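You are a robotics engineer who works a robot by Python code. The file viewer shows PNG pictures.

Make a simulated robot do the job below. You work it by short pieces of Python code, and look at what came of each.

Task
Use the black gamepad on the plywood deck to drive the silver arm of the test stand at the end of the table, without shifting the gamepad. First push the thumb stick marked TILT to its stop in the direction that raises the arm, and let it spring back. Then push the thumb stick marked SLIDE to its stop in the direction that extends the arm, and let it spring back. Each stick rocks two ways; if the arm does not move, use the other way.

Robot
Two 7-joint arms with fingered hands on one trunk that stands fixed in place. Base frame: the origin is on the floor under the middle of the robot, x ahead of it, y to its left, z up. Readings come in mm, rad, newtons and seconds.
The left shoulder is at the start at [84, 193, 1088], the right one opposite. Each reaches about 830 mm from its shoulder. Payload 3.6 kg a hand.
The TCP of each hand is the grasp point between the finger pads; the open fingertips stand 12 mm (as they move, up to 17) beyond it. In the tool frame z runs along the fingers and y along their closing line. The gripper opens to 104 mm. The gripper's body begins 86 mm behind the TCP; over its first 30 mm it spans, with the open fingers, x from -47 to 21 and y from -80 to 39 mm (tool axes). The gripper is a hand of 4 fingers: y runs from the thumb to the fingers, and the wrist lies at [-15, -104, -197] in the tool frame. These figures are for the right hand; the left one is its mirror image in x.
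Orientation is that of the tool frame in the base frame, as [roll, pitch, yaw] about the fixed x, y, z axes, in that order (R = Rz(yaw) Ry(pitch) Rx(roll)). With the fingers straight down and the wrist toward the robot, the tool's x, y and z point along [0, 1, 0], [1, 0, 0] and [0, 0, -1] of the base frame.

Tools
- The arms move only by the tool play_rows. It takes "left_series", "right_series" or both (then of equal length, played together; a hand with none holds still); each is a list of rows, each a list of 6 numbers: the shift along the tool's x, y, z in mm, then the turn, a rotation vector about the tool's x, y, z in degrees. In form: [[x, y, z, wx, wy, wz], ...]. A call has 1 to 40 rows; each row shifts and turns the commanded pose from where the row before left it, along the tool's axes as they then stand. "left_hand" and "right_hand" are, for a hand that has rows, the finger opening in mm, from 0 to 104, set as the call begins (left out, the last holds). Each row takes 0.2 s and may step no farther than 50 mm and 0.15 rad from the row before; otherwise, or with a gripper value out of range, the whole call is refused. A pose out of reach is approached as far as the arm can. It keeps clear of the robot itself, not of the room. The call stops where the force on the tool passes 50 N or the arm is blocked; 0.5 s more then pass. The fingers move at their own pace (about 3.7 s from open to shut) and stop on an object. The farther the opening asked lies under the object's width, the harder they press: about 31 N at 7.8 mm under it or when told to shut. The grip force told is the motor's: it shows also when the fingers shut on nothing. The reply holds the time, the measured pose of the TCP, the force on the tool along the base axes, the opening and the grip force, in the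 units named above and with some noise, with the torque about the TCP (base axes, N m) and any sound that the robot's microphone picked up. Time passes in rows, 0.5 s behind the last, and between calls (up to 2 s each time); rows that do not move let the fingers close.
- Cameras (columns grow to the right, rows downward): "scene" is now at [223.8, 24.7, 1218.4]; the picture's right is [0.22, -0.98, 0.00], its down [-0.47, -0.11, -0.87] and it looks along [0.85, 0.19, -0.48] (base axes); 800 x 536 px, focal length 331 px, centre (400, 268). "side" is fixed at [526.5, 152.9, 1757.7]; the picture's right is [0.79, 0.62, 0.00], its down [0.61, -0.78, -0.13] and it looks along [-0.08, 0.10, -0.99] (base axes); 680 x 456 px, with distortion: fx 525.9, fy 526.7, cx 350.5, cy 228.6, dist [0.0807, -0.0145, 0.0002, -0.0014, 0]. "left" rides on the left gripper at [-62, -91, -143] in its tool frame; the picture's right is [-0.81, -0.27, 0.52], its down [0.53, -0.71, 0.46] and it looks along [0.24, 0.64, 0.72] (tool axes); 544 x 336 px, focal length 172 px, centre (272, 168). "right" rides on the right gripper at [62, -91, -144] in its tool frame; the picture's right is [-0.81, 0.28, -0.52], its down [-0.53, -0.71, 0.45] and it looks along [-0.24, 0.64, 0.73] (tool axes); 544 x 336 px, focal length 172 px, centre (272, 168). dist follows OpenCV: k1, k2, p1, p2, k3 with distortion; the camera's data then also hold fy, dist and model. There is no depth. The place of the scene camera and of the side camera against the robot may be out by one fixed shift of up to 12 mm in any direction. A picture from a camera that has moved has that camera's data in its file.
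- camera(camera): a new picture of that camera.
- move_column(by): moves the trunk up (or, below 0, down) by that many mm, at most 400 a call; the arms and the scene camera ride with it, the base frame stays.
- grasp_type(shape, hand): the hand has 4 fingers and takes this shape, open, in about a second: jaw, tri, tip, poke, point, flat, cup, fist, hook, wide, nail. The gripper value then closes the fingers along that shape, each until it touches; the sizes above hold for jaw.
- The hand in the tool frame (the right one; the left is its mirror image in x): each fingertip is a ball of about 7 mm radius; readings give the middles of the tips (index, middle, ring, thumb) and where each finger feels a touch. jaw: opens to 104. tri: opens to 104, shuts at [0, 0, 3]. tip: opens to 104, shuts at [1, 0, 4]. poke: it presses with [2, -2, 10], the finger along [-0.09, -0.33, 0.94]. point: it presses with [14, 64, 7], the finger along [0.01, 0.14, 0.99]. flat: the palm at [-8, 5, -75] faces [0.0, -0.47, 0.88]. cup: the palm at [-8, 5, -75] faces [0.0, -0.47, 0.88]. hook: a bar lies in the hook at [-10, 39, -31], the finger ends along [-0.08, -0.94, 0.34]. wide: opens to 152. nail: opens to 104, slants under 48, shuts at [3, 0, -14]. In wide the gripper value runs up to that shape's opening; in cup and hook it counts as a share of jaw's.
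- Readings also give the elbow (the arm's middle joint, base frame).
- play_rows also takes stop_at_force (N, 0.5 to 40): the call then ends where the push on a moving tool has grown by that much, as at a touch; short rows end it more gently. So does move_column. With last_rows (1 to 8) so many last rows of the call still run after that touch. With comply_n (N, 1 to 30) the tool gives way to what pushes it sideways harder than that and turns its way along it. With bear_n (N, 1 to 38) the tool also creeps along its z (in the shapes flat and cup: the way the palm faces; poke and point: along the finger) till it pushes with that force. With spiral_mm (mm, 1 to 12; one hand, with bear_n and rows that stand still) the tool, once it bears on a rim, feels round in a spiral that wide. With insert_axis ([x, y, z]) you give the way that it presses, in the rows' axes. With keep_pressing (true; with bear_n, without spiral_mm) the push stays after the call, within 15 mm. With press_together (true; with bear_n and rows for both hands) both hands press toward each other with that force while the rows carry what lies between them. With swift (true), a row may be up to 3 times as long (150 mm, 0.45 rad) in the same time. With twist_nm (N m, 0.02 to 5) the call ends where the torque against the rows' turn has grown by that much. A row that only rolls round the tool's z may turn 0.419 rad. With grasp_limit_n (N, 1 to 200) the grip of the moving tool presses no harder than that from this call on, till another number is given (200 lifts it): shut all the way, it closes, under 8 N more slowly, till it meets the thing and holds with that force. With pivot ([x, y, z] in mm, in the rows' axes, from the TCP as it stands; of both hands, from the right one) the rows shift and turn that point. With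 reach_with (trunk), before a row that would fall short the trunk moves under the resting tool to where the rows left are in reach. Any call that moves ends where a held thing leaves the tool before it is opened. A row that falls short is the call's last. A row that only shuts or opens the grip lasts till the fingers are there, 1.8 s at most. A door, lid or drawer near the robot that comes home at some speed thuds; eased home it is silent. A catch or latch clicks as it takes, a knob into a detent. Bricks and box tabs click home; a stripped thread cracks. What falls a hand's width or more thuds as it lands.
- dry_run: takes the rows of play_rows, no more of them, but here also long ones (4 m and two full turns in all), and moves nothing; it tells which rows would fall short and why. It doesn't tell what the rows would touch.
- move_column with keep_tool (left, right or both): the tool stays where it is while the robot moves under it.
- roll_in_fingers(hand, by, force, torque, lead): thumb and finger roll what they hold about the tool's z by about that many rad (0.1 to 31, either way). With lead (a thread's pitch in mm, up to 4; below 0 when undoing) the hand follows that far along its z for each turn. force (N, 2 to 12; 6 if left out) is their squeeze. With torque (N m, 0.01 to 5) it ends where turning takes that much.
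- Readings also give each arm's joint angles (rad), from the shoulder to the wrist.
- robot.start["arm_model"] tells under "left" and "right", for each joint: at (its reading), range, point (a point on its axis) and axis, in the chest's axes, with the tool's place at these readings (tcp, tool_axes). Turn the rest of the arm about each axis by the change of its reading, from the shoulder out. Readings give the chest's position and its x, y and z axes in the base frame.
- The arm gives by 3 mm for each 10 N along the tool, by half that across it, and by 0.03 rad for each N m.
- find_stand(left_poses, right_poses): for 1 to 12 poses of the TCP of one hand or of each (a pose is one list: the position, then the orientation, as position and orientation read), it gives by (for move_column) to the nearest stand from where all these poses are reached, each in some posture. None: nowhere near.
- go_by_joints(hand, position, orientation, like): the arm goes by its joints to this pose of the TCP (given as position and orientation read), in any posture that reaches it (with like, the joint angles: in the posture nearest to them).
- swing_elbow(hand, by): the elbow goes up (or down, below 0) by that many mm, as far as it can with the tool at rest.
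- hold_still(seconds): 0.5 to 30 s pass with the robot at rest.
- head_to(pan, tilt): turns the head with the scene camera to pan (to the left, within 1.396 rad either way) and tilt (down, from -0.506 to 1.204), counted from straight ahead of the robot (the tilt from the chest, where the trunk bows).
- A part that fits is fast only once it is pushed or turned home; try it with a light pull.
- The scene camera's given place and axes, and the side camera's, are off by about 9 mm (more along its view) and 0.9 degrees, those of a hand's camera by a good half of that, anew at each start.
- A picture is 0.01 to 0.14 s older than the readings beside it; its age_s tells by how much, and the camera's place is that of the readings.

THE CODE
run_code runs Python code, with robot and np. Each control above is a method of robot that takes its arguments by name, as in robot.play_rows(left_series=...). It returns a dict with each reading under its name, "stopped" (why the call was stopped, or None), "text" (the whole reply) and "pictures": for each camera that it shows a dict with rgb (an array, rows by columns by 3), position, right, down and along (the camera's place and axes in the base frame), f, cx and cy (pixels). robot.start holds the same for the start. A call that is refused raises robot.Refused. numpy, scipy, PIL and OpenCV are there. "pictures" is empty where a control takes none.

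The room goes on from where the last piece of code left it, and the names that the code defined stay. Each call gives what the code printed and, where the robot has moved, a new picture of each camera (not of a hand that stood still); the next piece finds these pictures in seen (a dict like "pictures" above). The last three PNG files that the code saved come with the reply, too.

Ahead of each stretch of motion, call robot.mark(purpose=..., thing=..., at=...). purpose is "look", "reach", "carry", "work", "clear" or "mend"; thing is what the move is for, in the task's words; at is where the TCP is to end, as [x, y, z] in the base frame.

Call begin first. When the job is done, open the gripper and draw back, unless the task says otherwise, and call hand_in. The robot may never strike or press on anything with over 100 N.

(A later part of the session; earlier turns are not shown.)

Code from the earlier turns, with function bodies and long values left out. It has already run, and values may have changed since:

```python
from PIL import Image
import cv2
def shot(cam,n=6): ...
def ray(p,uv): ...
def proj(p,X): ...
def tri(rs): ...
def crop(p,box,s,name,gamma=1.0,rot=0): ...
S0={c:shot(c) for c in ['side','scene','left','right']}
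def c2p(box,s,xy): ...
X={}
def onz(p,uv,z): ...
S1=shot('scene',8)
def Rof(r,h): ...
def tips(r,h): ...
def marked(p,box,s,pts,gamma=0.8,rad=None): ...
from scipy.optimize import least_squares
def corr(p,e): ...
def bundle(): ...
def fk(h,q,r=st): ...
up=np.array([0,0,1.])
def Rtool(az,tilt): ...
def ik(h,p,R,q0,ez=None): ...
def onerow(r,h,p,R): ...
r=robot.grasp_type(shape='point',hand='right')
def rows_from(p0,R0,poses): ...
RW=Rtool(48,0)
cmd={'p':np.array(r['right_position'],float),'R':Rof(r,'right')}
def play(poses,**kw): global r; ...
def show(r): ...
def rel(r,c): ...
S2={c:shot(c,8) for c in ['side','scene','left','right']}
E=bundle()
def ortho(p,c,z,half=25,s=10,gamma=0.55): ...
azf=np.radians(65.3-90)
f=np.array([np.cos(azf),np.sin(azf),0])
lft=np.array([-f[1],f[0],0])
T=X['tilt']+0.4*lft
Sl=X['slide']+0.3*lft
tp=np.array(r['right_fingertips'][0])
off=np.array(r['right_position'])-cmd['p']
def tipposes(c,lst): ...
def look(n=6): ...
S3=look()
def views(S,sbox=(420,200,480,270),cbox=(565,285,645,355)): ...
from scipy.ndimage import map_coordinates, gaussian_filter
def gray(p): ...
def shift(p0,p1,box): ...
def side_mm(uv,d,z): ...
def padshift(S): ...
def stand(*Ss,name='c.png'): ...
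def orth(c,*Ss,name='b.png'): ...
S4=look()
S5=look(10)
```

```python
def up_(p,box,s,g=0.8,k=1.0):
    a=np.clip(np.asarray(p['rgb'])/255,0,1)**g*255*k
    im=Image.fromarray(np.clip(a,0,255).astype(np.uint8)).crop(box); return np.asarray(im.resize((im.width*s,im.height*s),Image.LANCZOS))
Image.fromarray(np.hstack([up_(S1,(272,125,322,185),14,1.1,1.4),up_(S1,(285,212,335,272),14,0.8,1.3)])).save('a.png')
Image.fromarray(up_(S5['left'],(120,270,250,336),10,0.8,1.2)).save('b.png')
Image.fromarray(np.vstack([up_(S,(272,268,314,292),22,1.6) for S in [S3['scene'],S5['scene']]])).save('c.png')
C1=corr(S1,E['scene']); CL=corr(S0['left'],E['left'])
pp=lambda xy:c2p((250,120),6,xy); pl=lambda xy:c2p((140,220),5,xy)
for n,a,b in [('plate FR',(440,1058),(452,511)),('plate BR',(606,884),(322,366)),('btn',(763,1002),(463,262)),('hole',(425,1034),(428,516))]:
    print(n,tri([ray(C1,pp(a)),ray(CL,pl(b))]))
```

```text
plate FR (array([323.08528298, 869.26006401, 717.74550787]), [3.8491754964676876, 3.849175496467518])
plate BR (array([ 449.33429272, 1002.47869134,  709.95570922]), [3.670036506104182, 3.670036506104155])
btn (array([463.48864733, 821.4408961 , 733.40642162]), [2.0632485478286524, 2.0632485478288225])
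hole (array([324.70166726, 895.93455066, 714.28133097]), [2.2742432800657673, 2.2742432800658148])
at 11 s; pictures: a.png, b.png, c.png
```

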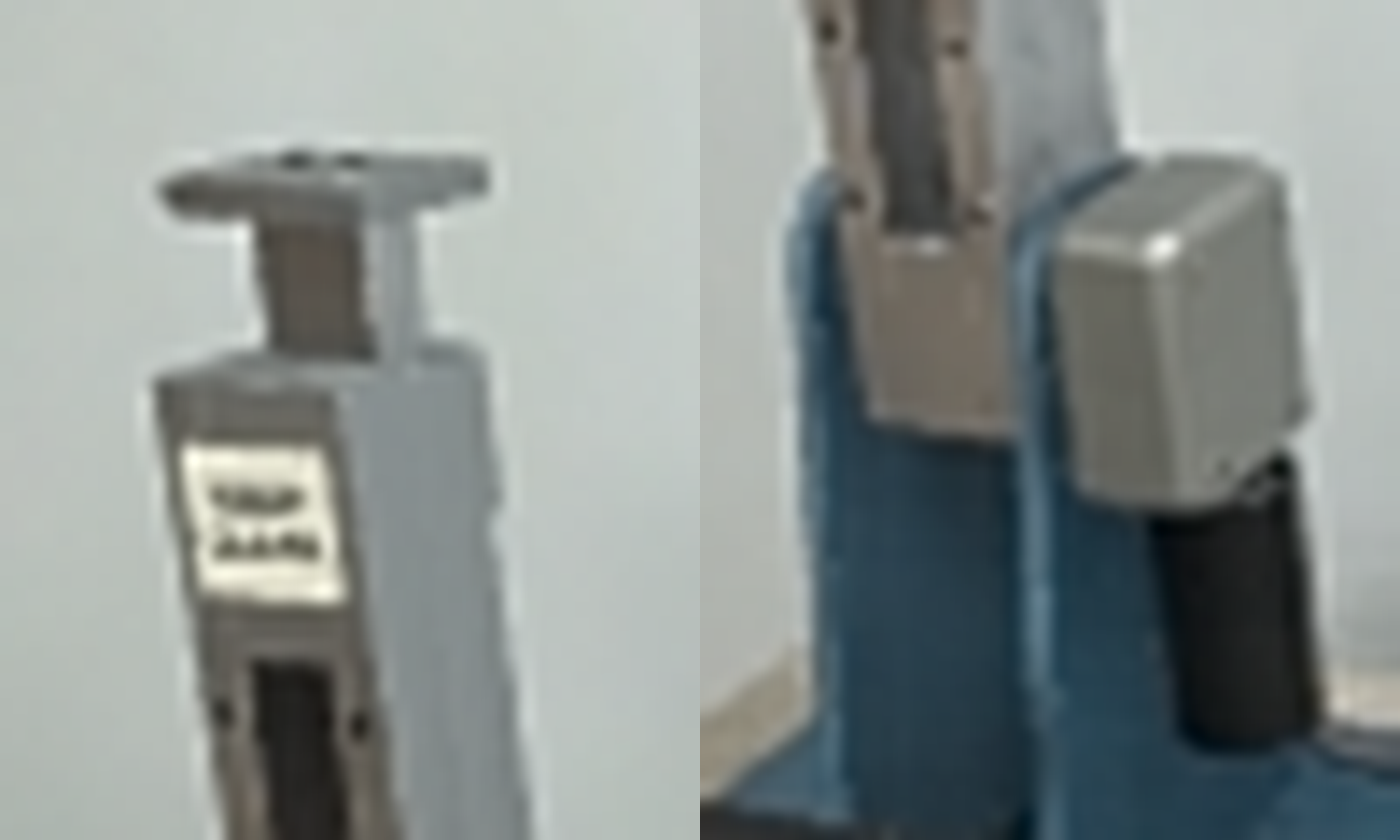

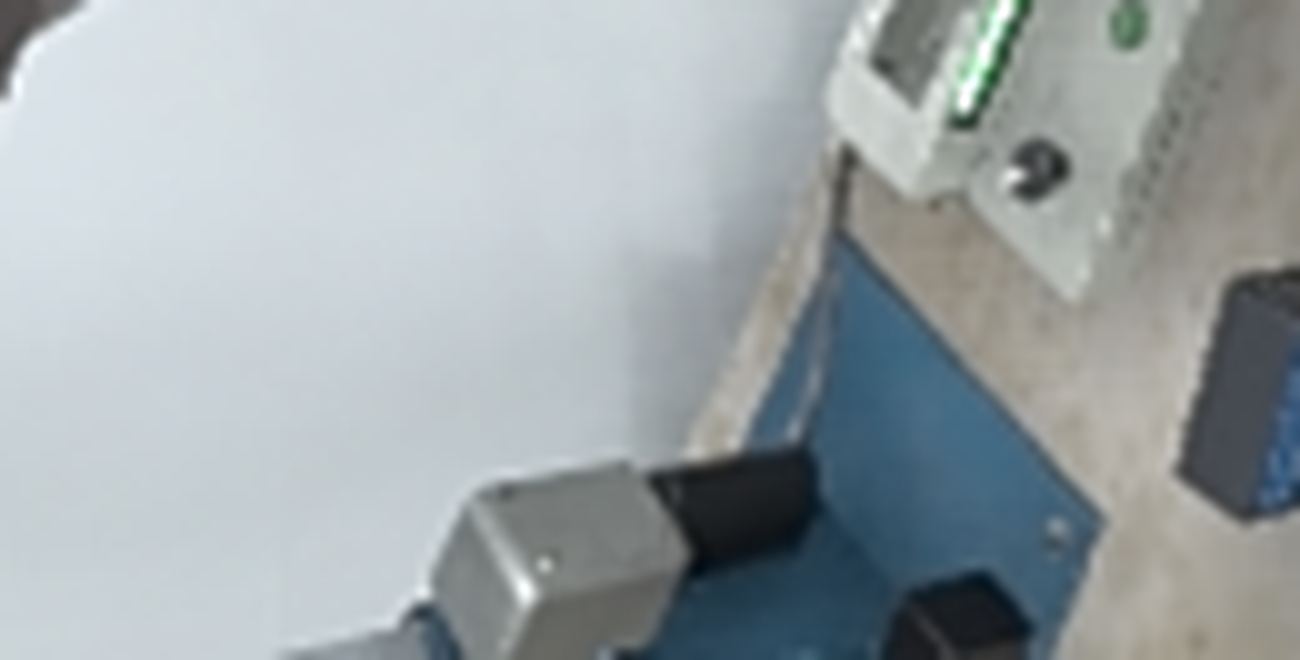

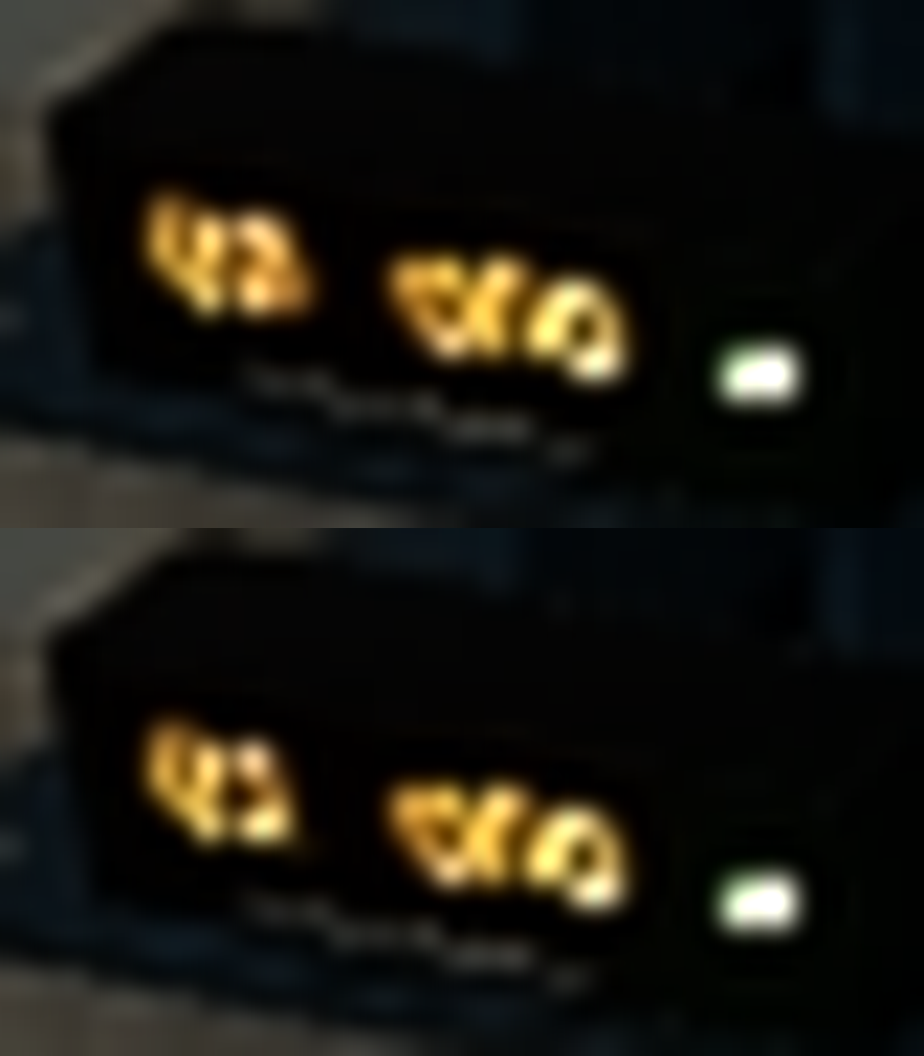

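```python
FL,FR,BR=[onz(C1,pp(a),714) for a in [(95,992),(440,1058),(606,884)]]
print(FL.round(),FR.round(),BR.round())
dd=(BR-FR)/np.linalg.norm(BR-FR); ww=(FR-FL)/np.linalg.norm(FR-FL); print(dd,ww,dd@ww)
wn=np.array([dd[1],-dd[0],0]); mid=(FL+FR)/2
def onpl(uv,o0=0):
    o,d=ray(C1,uv); x=o+d*((mid+o0*wn-o)@wn)/(d@wn); return np.round([(x-mid)@dd,x[2]-714],1)
pa=lambda xy:c2p((272,125),14,xy); pb=lambda xy:c2p((285,212),14,(xy[0]-700,xy[1]))
print('front-left edge',onpl(pa((155,380)),-20),onpl(pb((868,420)),-20))
print('front-right edge',onpl(pa((335,397)),20),onpl(pb((1015,400)),20))
print('back-right edge',onpl(pa((483,347)),20),onpl(pb((1120,150)),20))
print('gearbox',onpl(pb((1163,243)),60),onpl(pb((1185,505)),60),onpl(pb((1282,170)),60),onpl(pb((1308,420)),60))
print('slot',onpl(pa((292,662))),onpl(pb((920,235))))
```

```text
[ 196. 1003.  714.] [327. 872. 714.] [450. 993. 714.]
[0.71272934 0.70143915 0.        ] [ 0.70910449 -0.70510341  0.        ] 0.01081243368044074
front-left edge [ 79.6 357.2] [ 75.6 113.8]
front-right edge [ 75.2 357.2] [ 69.4 126.6]
back-right edge [122.5 358.1] [117.  161.6]
gearbox [ 67.1 166. ] [ 63.  112.5] [112.2 164. ] [111.1 109.9]
slot [ 78.9 309.4] [ 74.7 156.9]
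at 11 s; pictures: none, as the robot has not moved
```

```python
r=robot.hold_still(seconds=1.5); show(r); print(rel(r,T))
S6=look(); padshift(S6)
def armshift(S): print('arm top',shift(S1,S['scene'],(280,130,312,175)).round(2),'base',shift(S1,S['scene'],(305,222,352,268)).round(2))
armshift(S6); views(S6); orth(X['tilt'],S5,S6); stand(S3['scene'],S5['scene'],S6['scene'])
```

```text
time_s: 12.4
right_position: [564.1, 267.0, 927.5]
right_orientation: [-3.137, 0.002, 2.405]
right_force: [0.7, -0.9, 0.3]
right_mean force: [-0.12, 0.0, 0.17]
right_moment: [-0.02, 0.02, 0.01]
right_gripper_width: 95.9
right_grasp_force: 0.0
right_shape: point
right_fingertips: [[13.7, 62.3, 0.1], [-10.2, -6.8, -58.3], [-24.8, -9.5, -62.8], [17.8, 31.0, -27.2]]
right_joint angles: [2.234, -0.284, -1.555, 0.913, -1.759, 1.018, -2.709]
right_elbow: [376.0, -76.6, 1111.1]
trunk travel left (down, up): [-318.0, 218.0]
chest position: [67.1, -0.4, 1098.9]
chest axes: [[0.8355, 0.0, -0.5496], [0.0, 1.0, 0.0], [0.5496, 0.0, 0.8355]]
head pan, tilt: [1.1, 0.506]
[-10.1   3.6   2.1]
pad far handle (side, mm f/l) [3.66 0.95] far handle (scene px) [ 2.02 -0.54] near handle (scene px) [-0.99 -0.84]
arm top [-1.57  0.48] base [ 0.01 -0.11]
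at 12 s; pictures: scene, side, a.png, b.png, c.png
```

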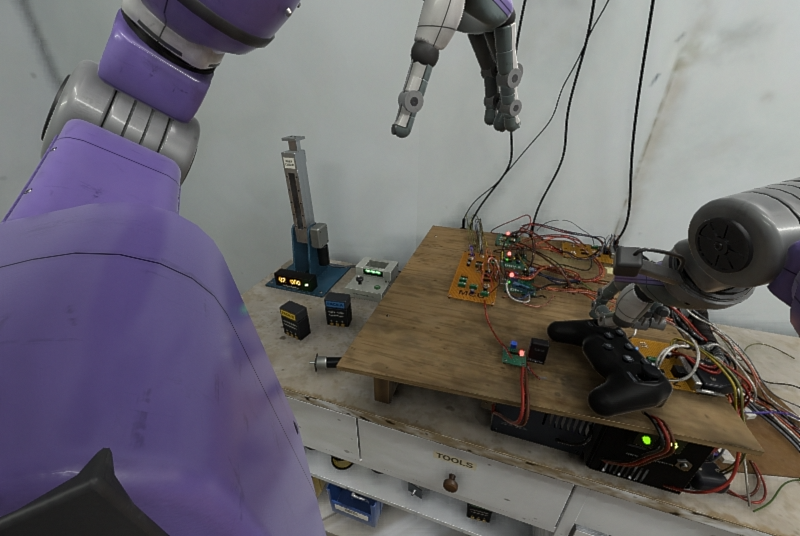

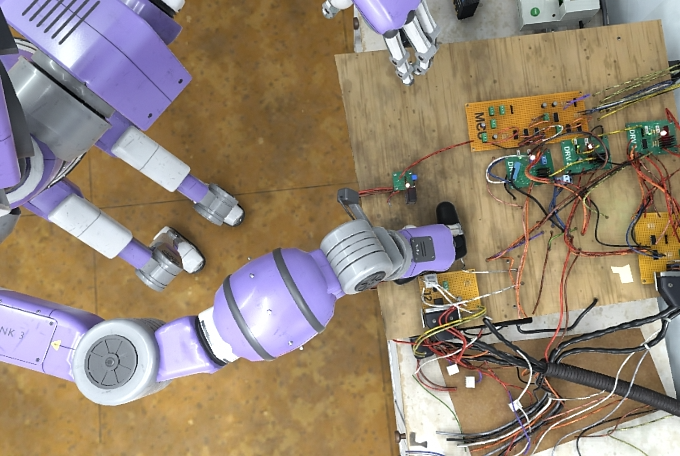

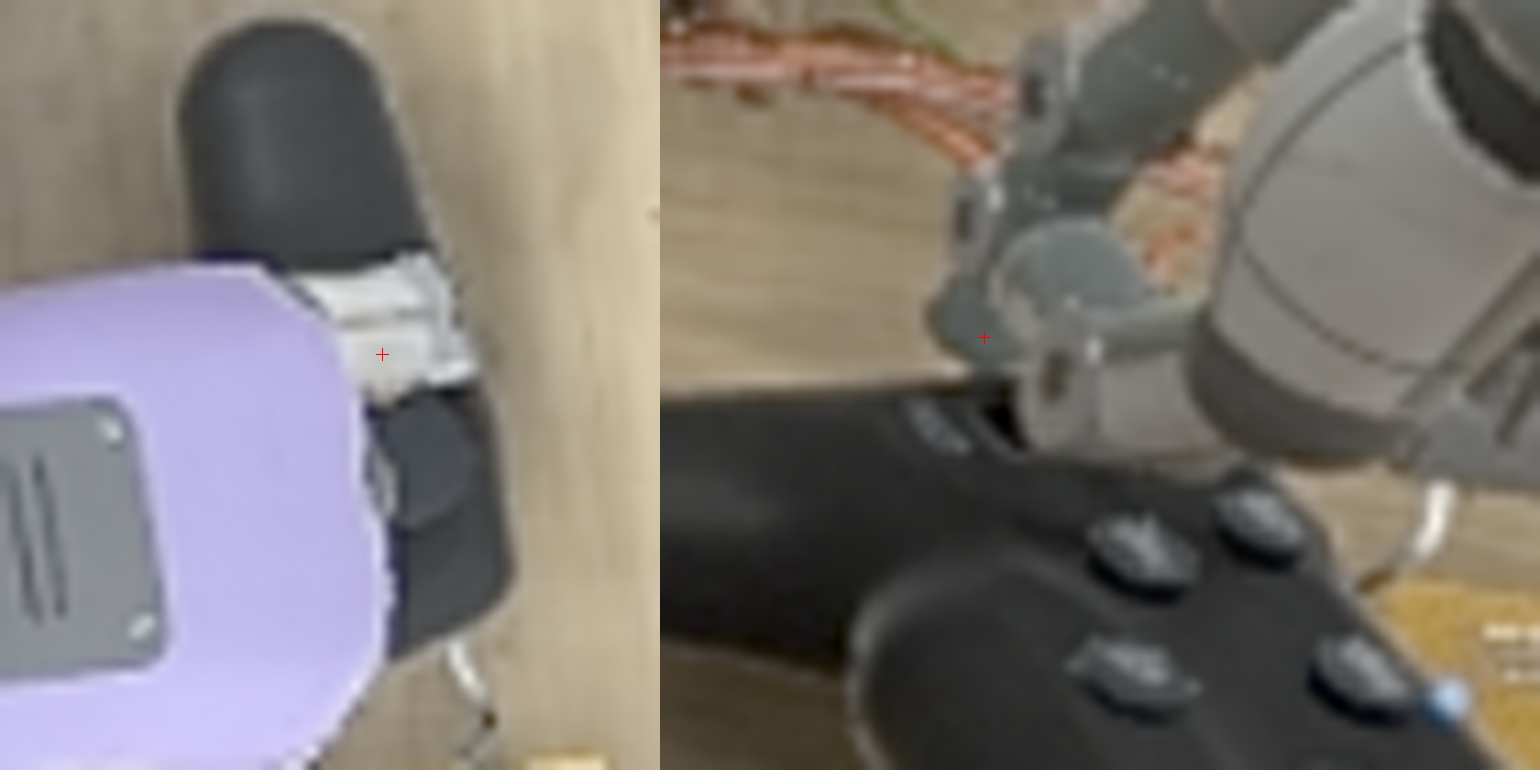

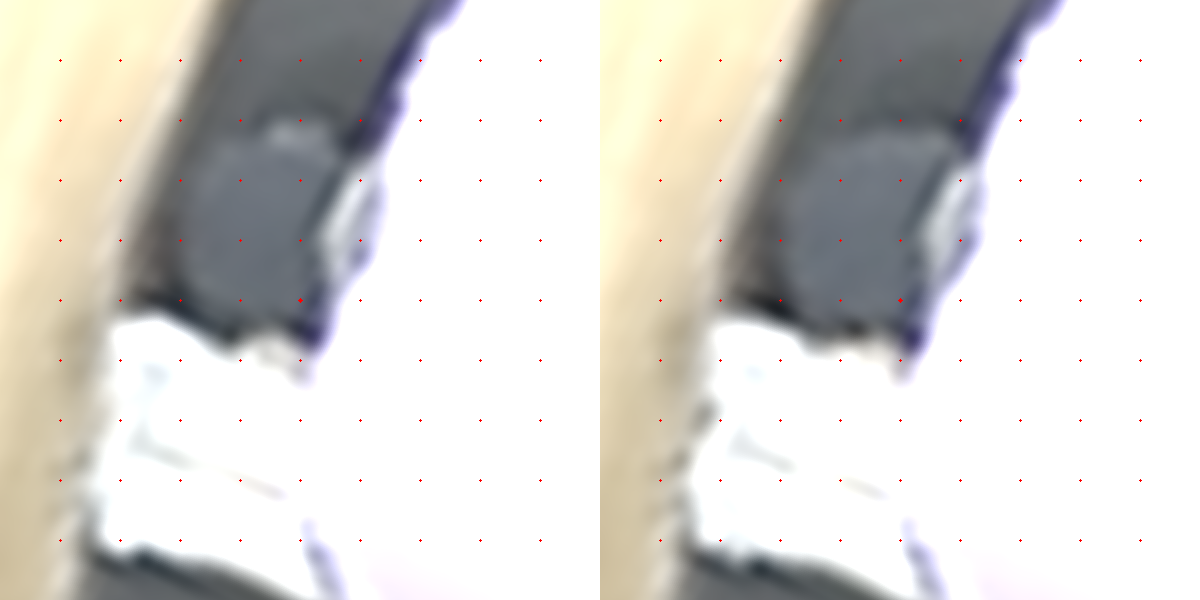

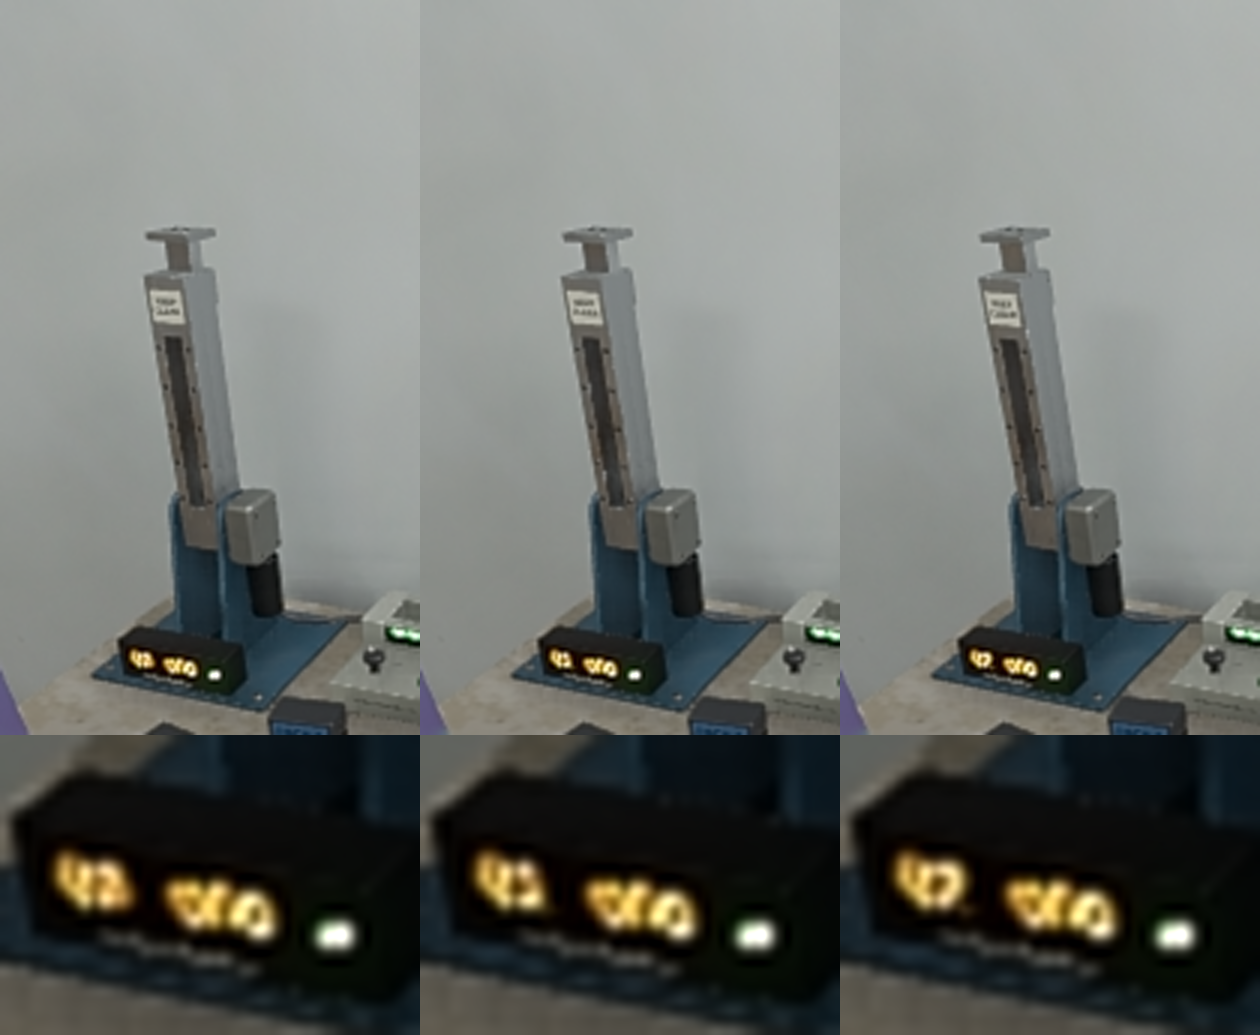

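```python
def rect(p,s=11):
    p=corr(p,E['scene'])
    o,d=ray(p,(289,281)); c=o+d*((mid+8*dd-o)@dd)/(d@dd)
    A,B=np.meshgrid(np.arange(-45,45,1/s),np.arange(-14,14,1/s))
    uv=proj(p,c+A.reshape(-1,1)*wn-B.reshape(-1,1)*up).reshape(*A.shape,2).astype(np.float32)
    g=((np.asarray(p['rgb'])/255)**2.2).mean(2).astype(np.float32)
    return np.clip(cv2.remap(g,uv[...,0],uv[...,1],cv2.INTER_LANCZOS4)*290,0,255).astype(np.uint8)
Image.fromarray(np.vstack([rect(S) for S in [S1,S3['scene'],S5['scene'],S6['scene']]])).save('a.png')
Image.fromarray(np.vstack([cv2.resize(S['rgb'][273:289,275:304].astype(np.uint8),None,fx=18,fy=18,interpolation=cv2.INTER_NEAREST) for S in [S1,S3['scene'],S5['scene'],S6['scene']]])).save('b.png')
```

```text
at 12 s; pictures: a.png, b.png
```

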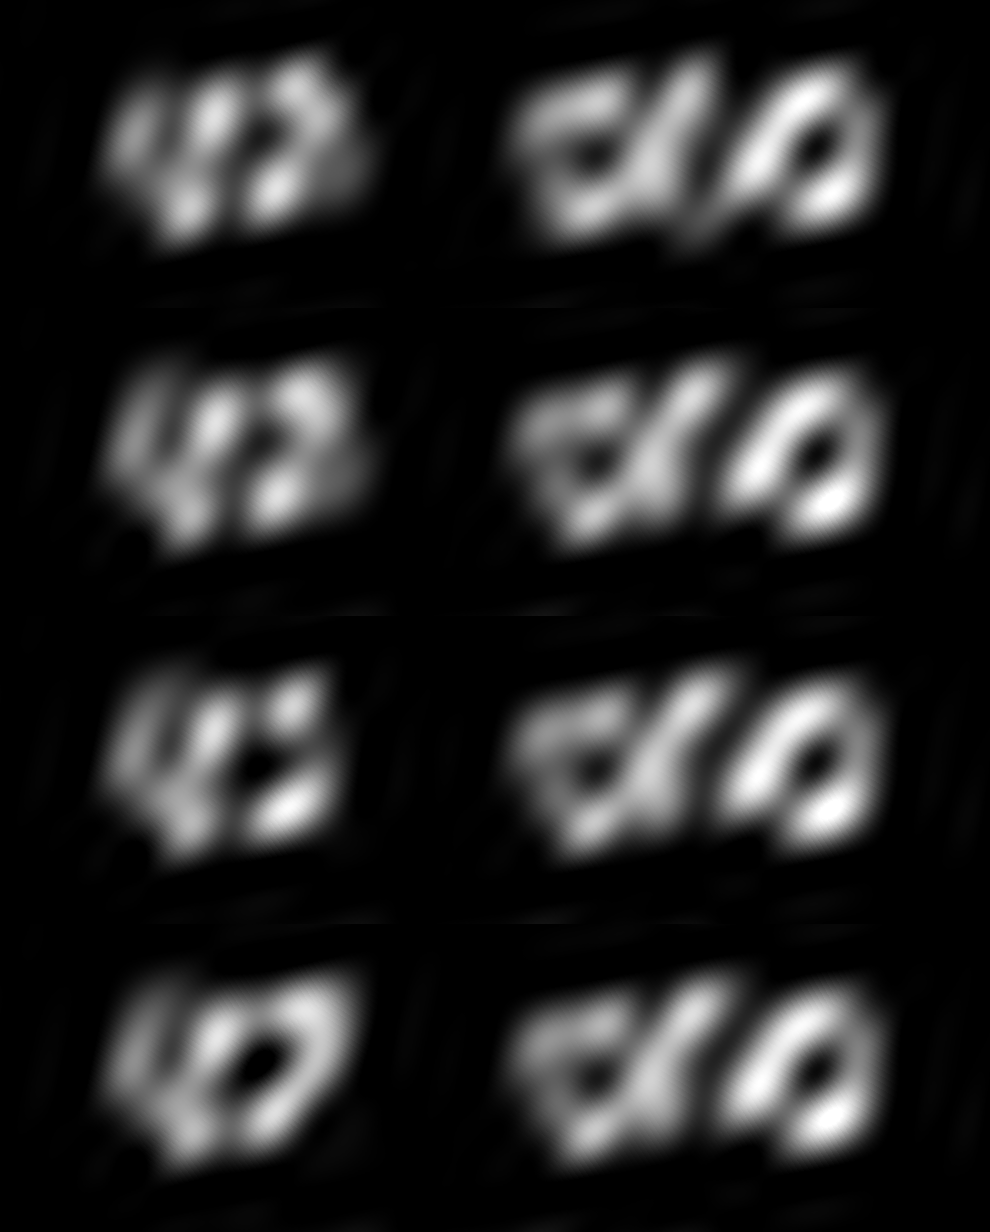

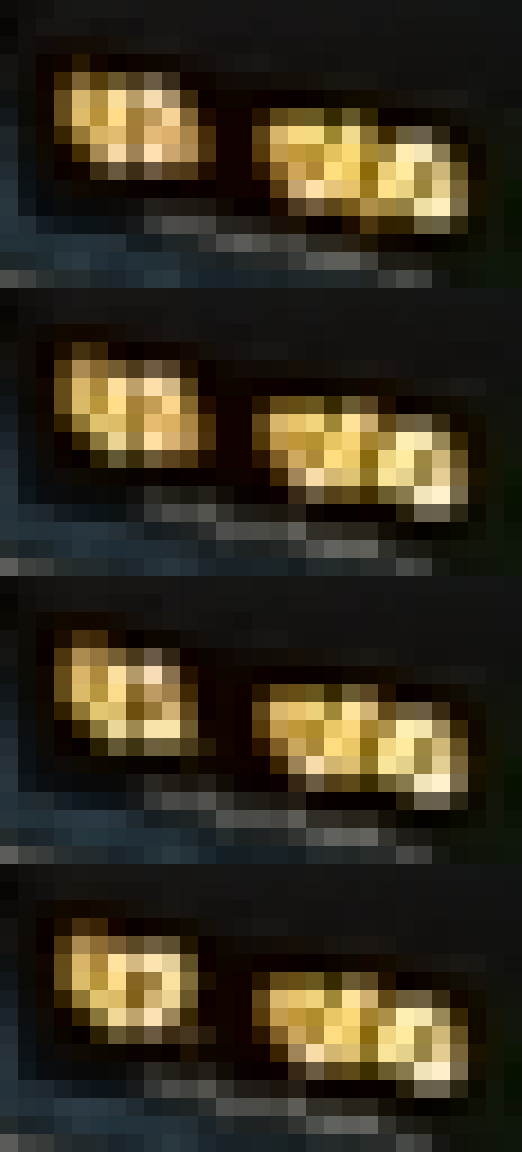

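```python
r=robot.hold_still(seconds=2); print(r['time_s'],r['right_mean force'],r.get('right_touch'),[l for l in r['text'].split('\n') if 'sound' in l or 'hear' in l])
S7=look(); padshift(S7); armshift(S7)
stand(S3['scene'],S6['scene'],S7['scene'])
Image.fromarray(np.vstack([rect(S) for S in [S3['scene'],S5['scene'],S6['scene'],S7['scene']]])).save('a.png')
```

```text
14.4 [-0.43, 0.26, -0.03] [[7.5, 62.0, 0.4], None, None, None] []
pad far handle (side, mm f/l) [3.67 0.95] far handle (scene px) [ 2.01 -0.54] near handle (scene px) [-1.   -0.89]
arm top [-3.53  1.43] base [ 0.01 -0.12]
at 14 s; pictures: scene, side, c.png, a.png
```

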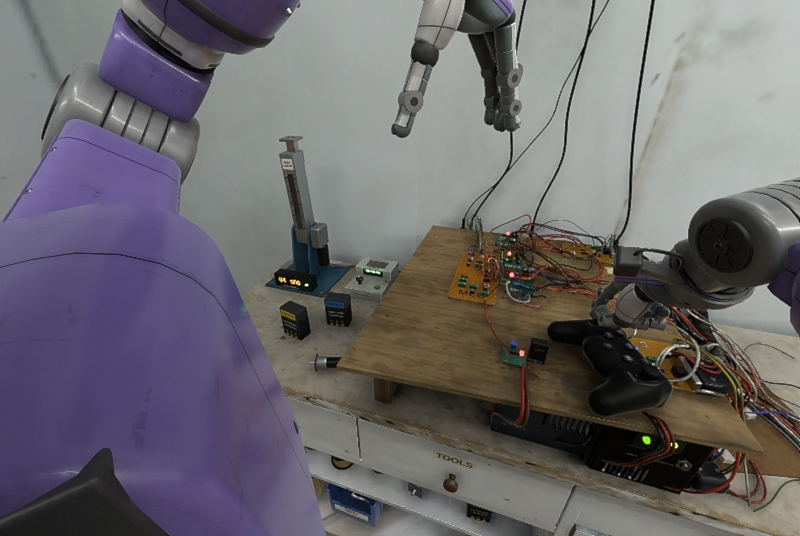

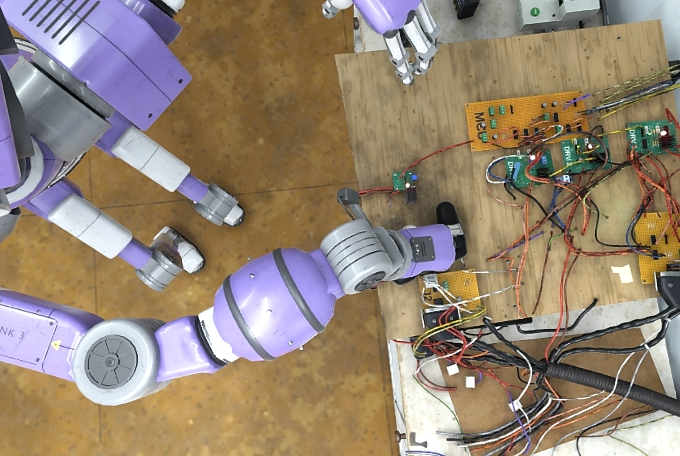

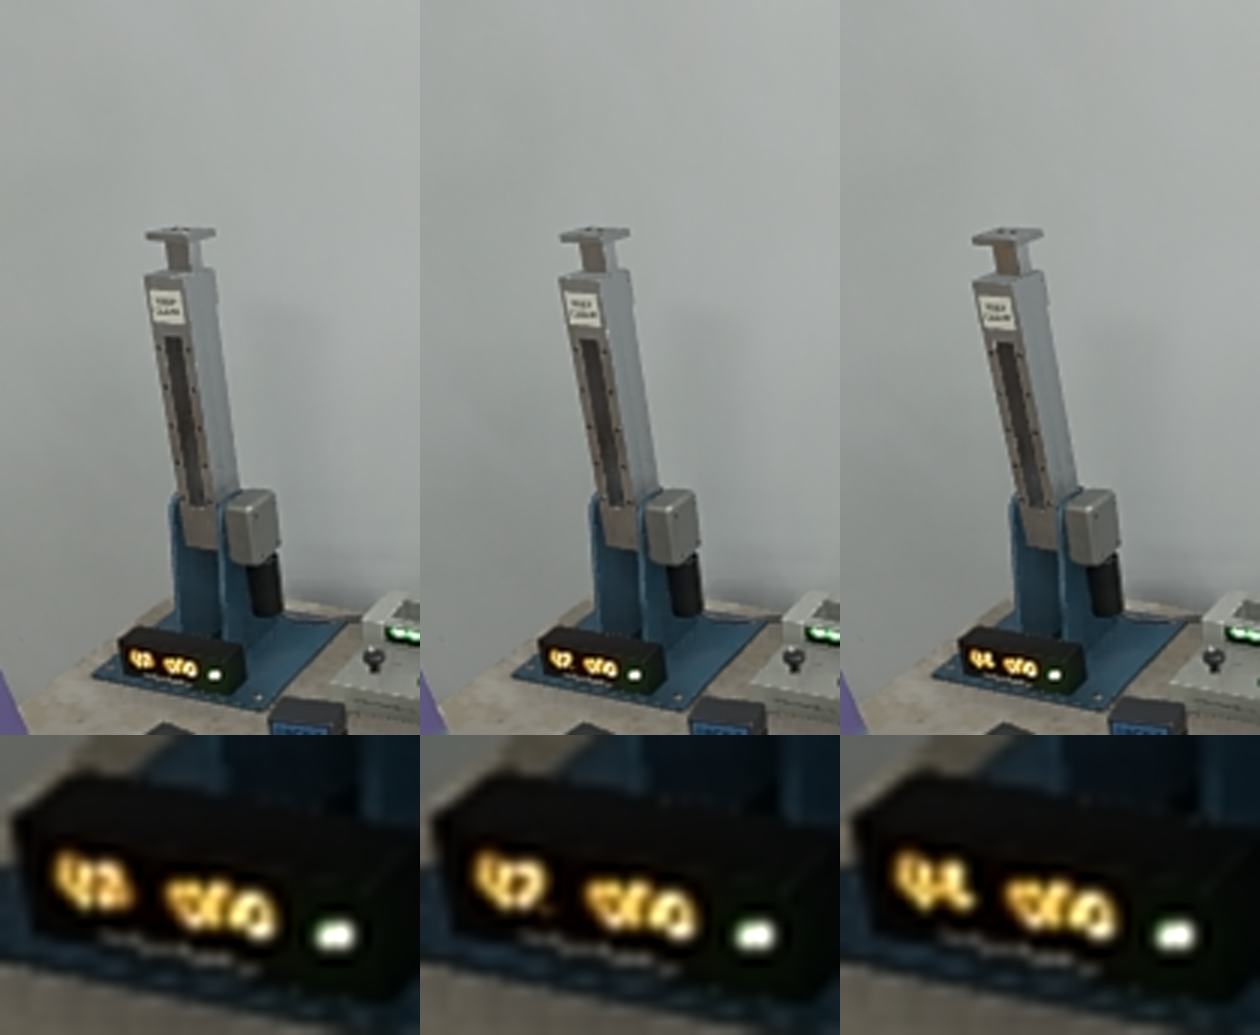

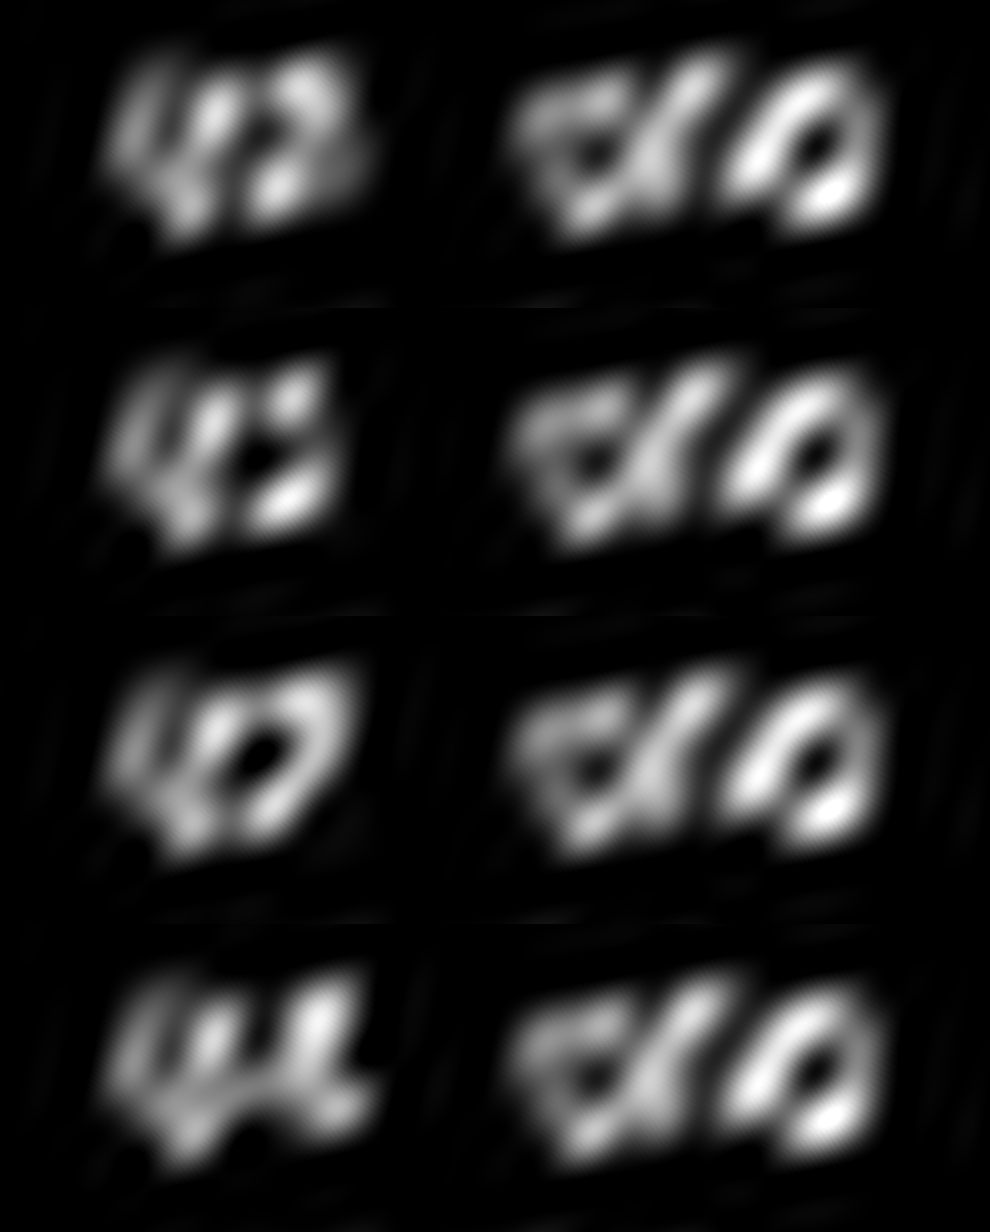

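```python
robot.mark(purpose='look',thing='test stand',at=list(map(float,r['right_position'])))
r=robot.head_to(pan=0.68,tilt=0.2); print(r['time_s'],r.get('right_touch'))
S8=look(10)
print(proj(corr(S8['scene'],E['scene']),mid+25*up))
u,v=proj(corr(S8['scene'],E['scene']),mid+25*up)[0].astype(int)
Image.fromarray(up_(S8['scene'],(max(u-40,0),v-30,u+45,v+30),13,1.2)).save('b.png')
Image.fromarray(np.vstack([rect(S) for S in [S7['scene'],S8['scene']]])).save('a.png')
```

```text
15.7 [[6.9, 63.1, 0.3], None, None, None]
[[ 83.55350308 462.63994696]]
at 16 s; pictures: scene, side, b.png, a.png
```

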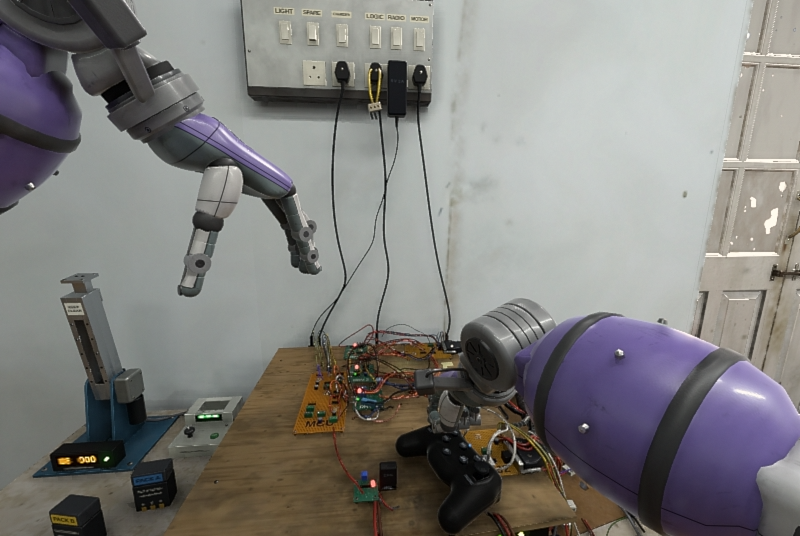

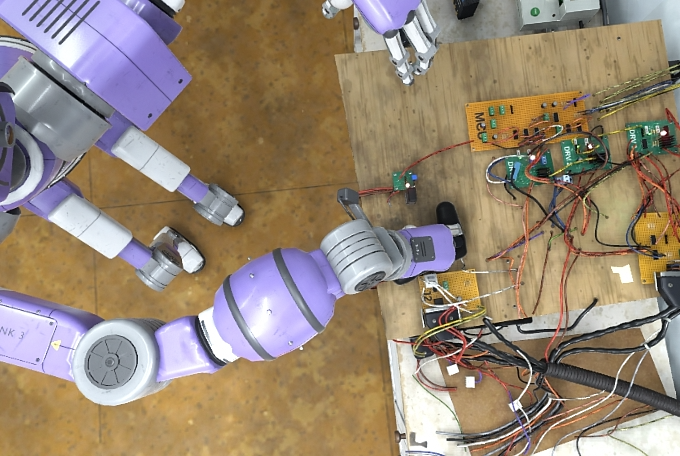

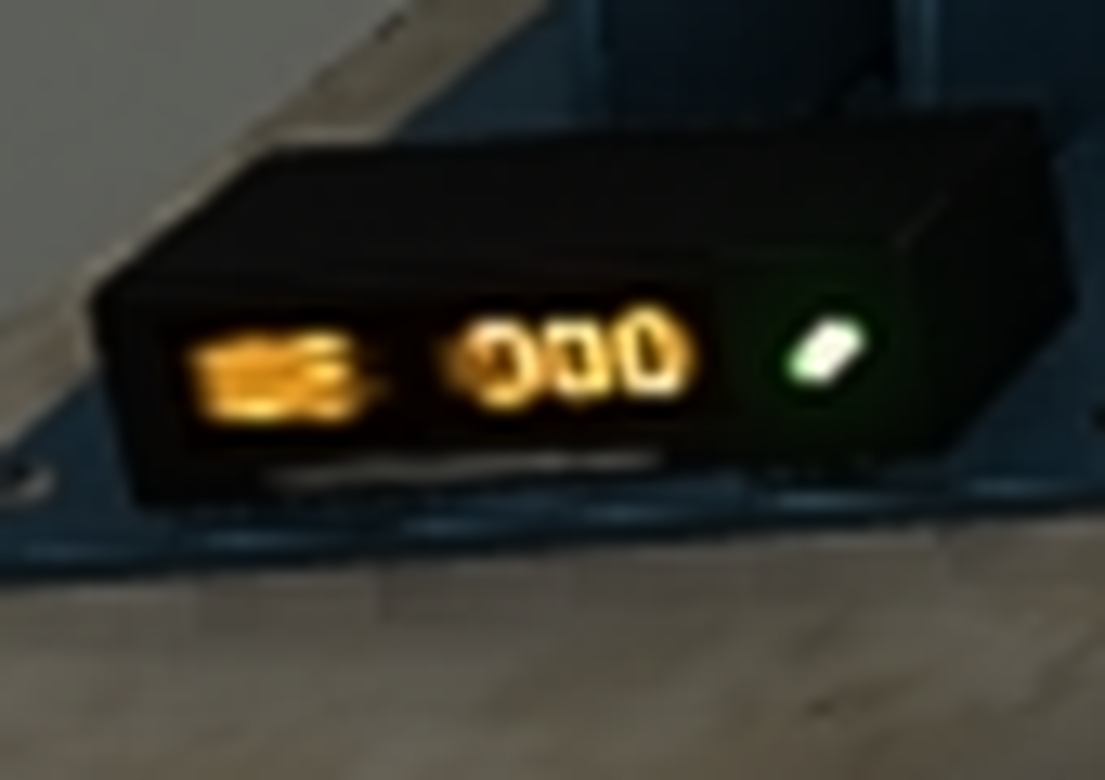

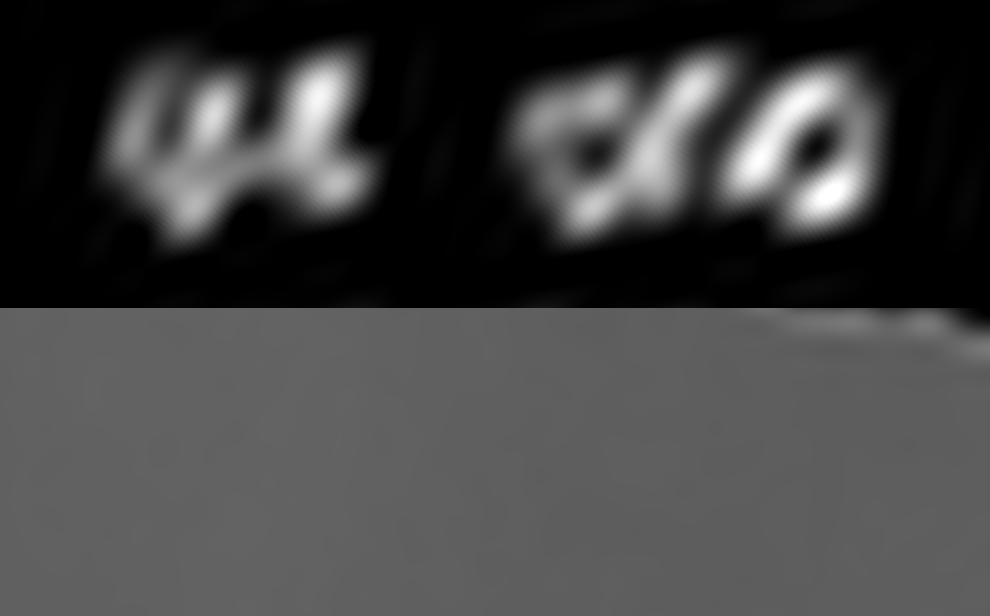

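```python
a=seen['scene']['rgb']
Image.fromarray(np.vstack([cv2.resize(np.asarray(x)[450:472,52:114].astype(np.uint8),None,fx=20,fy=20,interpolation=cv2.INTER_NEAREST) for x in [S8['scene']['rgb'],a]])).save('a.png')
Image.fromarray(up_(S8['scene'],(20,255,250,490),5,0.8)).save('b.png')
print(np.asarray(S8['scene']['rgb'])[455:467,55:98,1].round().astype(int)//26)
```

```text
[[0 0 0 0 0 0 0 0 0 0 0 0 0 0 0 0 0 0 0 0 0 0 0 0 0 0 0 0 0 0 0 0 0 0 0 0
  2 3 2 0 0 0 0]
 [0 0 0 0 0 0 0 0 0 0 0 0 0 0 0 0 0 0 0 0 0 0 0 0 1 3 3 3 1 1 3 3 3 3 1 3
  6 8 7 3 1 0 0]
 [0 0 0 0 0 0 1 1 1 1 2 2 3 3 1 0 0 0 0 0 0 0 0 1 5 8 8 7 4 3 8 8 8 8 4 6
  8 5 8 6 3 0 0]
 [0 0 0 1 3 3 4 5 5 4 5 7 8 7 4 1 0 0 0 0 0 1 2 3 6 6 4 6 8 5 7 5 4 8 6 6
  8 3 5 7 5 1 0]
 [0 0 1 4 6 6 6 6 6 6 6 6 6 5 3 1 0 0 0 0 0 1 2 3 4 5 2 5 8 6 6 5 3 8 7 6
  8 3 4 7 6 2 0]
 [0 0 1 3 5 6 6 6 5 5 5 6 7 8 5 2 0 0 0 0 0 0 2 3 3 3 3 4 8 7 6 7 4 7 7 4
  8 5 5 8 5 2 0]
 [0 0 0 2 5 6 6 5 5 6 6 6 6 6 4 2 2 1 0 0 0 0 1 2 3 4 5 6 7 6 5 8 8 8 7 3
  7 8 8 8 4 0 0]
 [0 0 0 2 4 6 6 6 6 6 6 6 5 5 4 3 1 1 0 0 0 0 0 1 2 5 7 7 5 2 1 4 4 4 3 1
  2 3 3 3 1 0 0]
 [0 0 0 2 4 6 7 8 8 7 5 5 6 6 5 2 0 0 0 0 0 0 0 0 0 2 3 2 1 0 0 0 1 0 0 0
  0 0 0 0 0 0 0]
 [0 0 0 0 1 2 3 3 3 2 2 1 2 2 1 0 0 0 0 0 0 0 0 0 0 0 0 0 0 0 0 0 0 0 0 0
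  0 0 0 0 0 0 0]
 [0 0 0 0 0 0 0 0 0 0 0 0 0 0 0 0 0 0 0 0 0 0 0 0 0 0 0 0 0 0 0 0 0 0 0 0
  0 0 0 0 0 0 0]
 [0 0 0 0 0 0 0 0 0 0 0 0 0 0 0 0 0 0 0 0 0 0 0 0 0 0 1 1 1 1 1 1 0 1 1 1
  1 1 1 0 0 0 0]]
at 16 s; pictures: a.png, b.png
```

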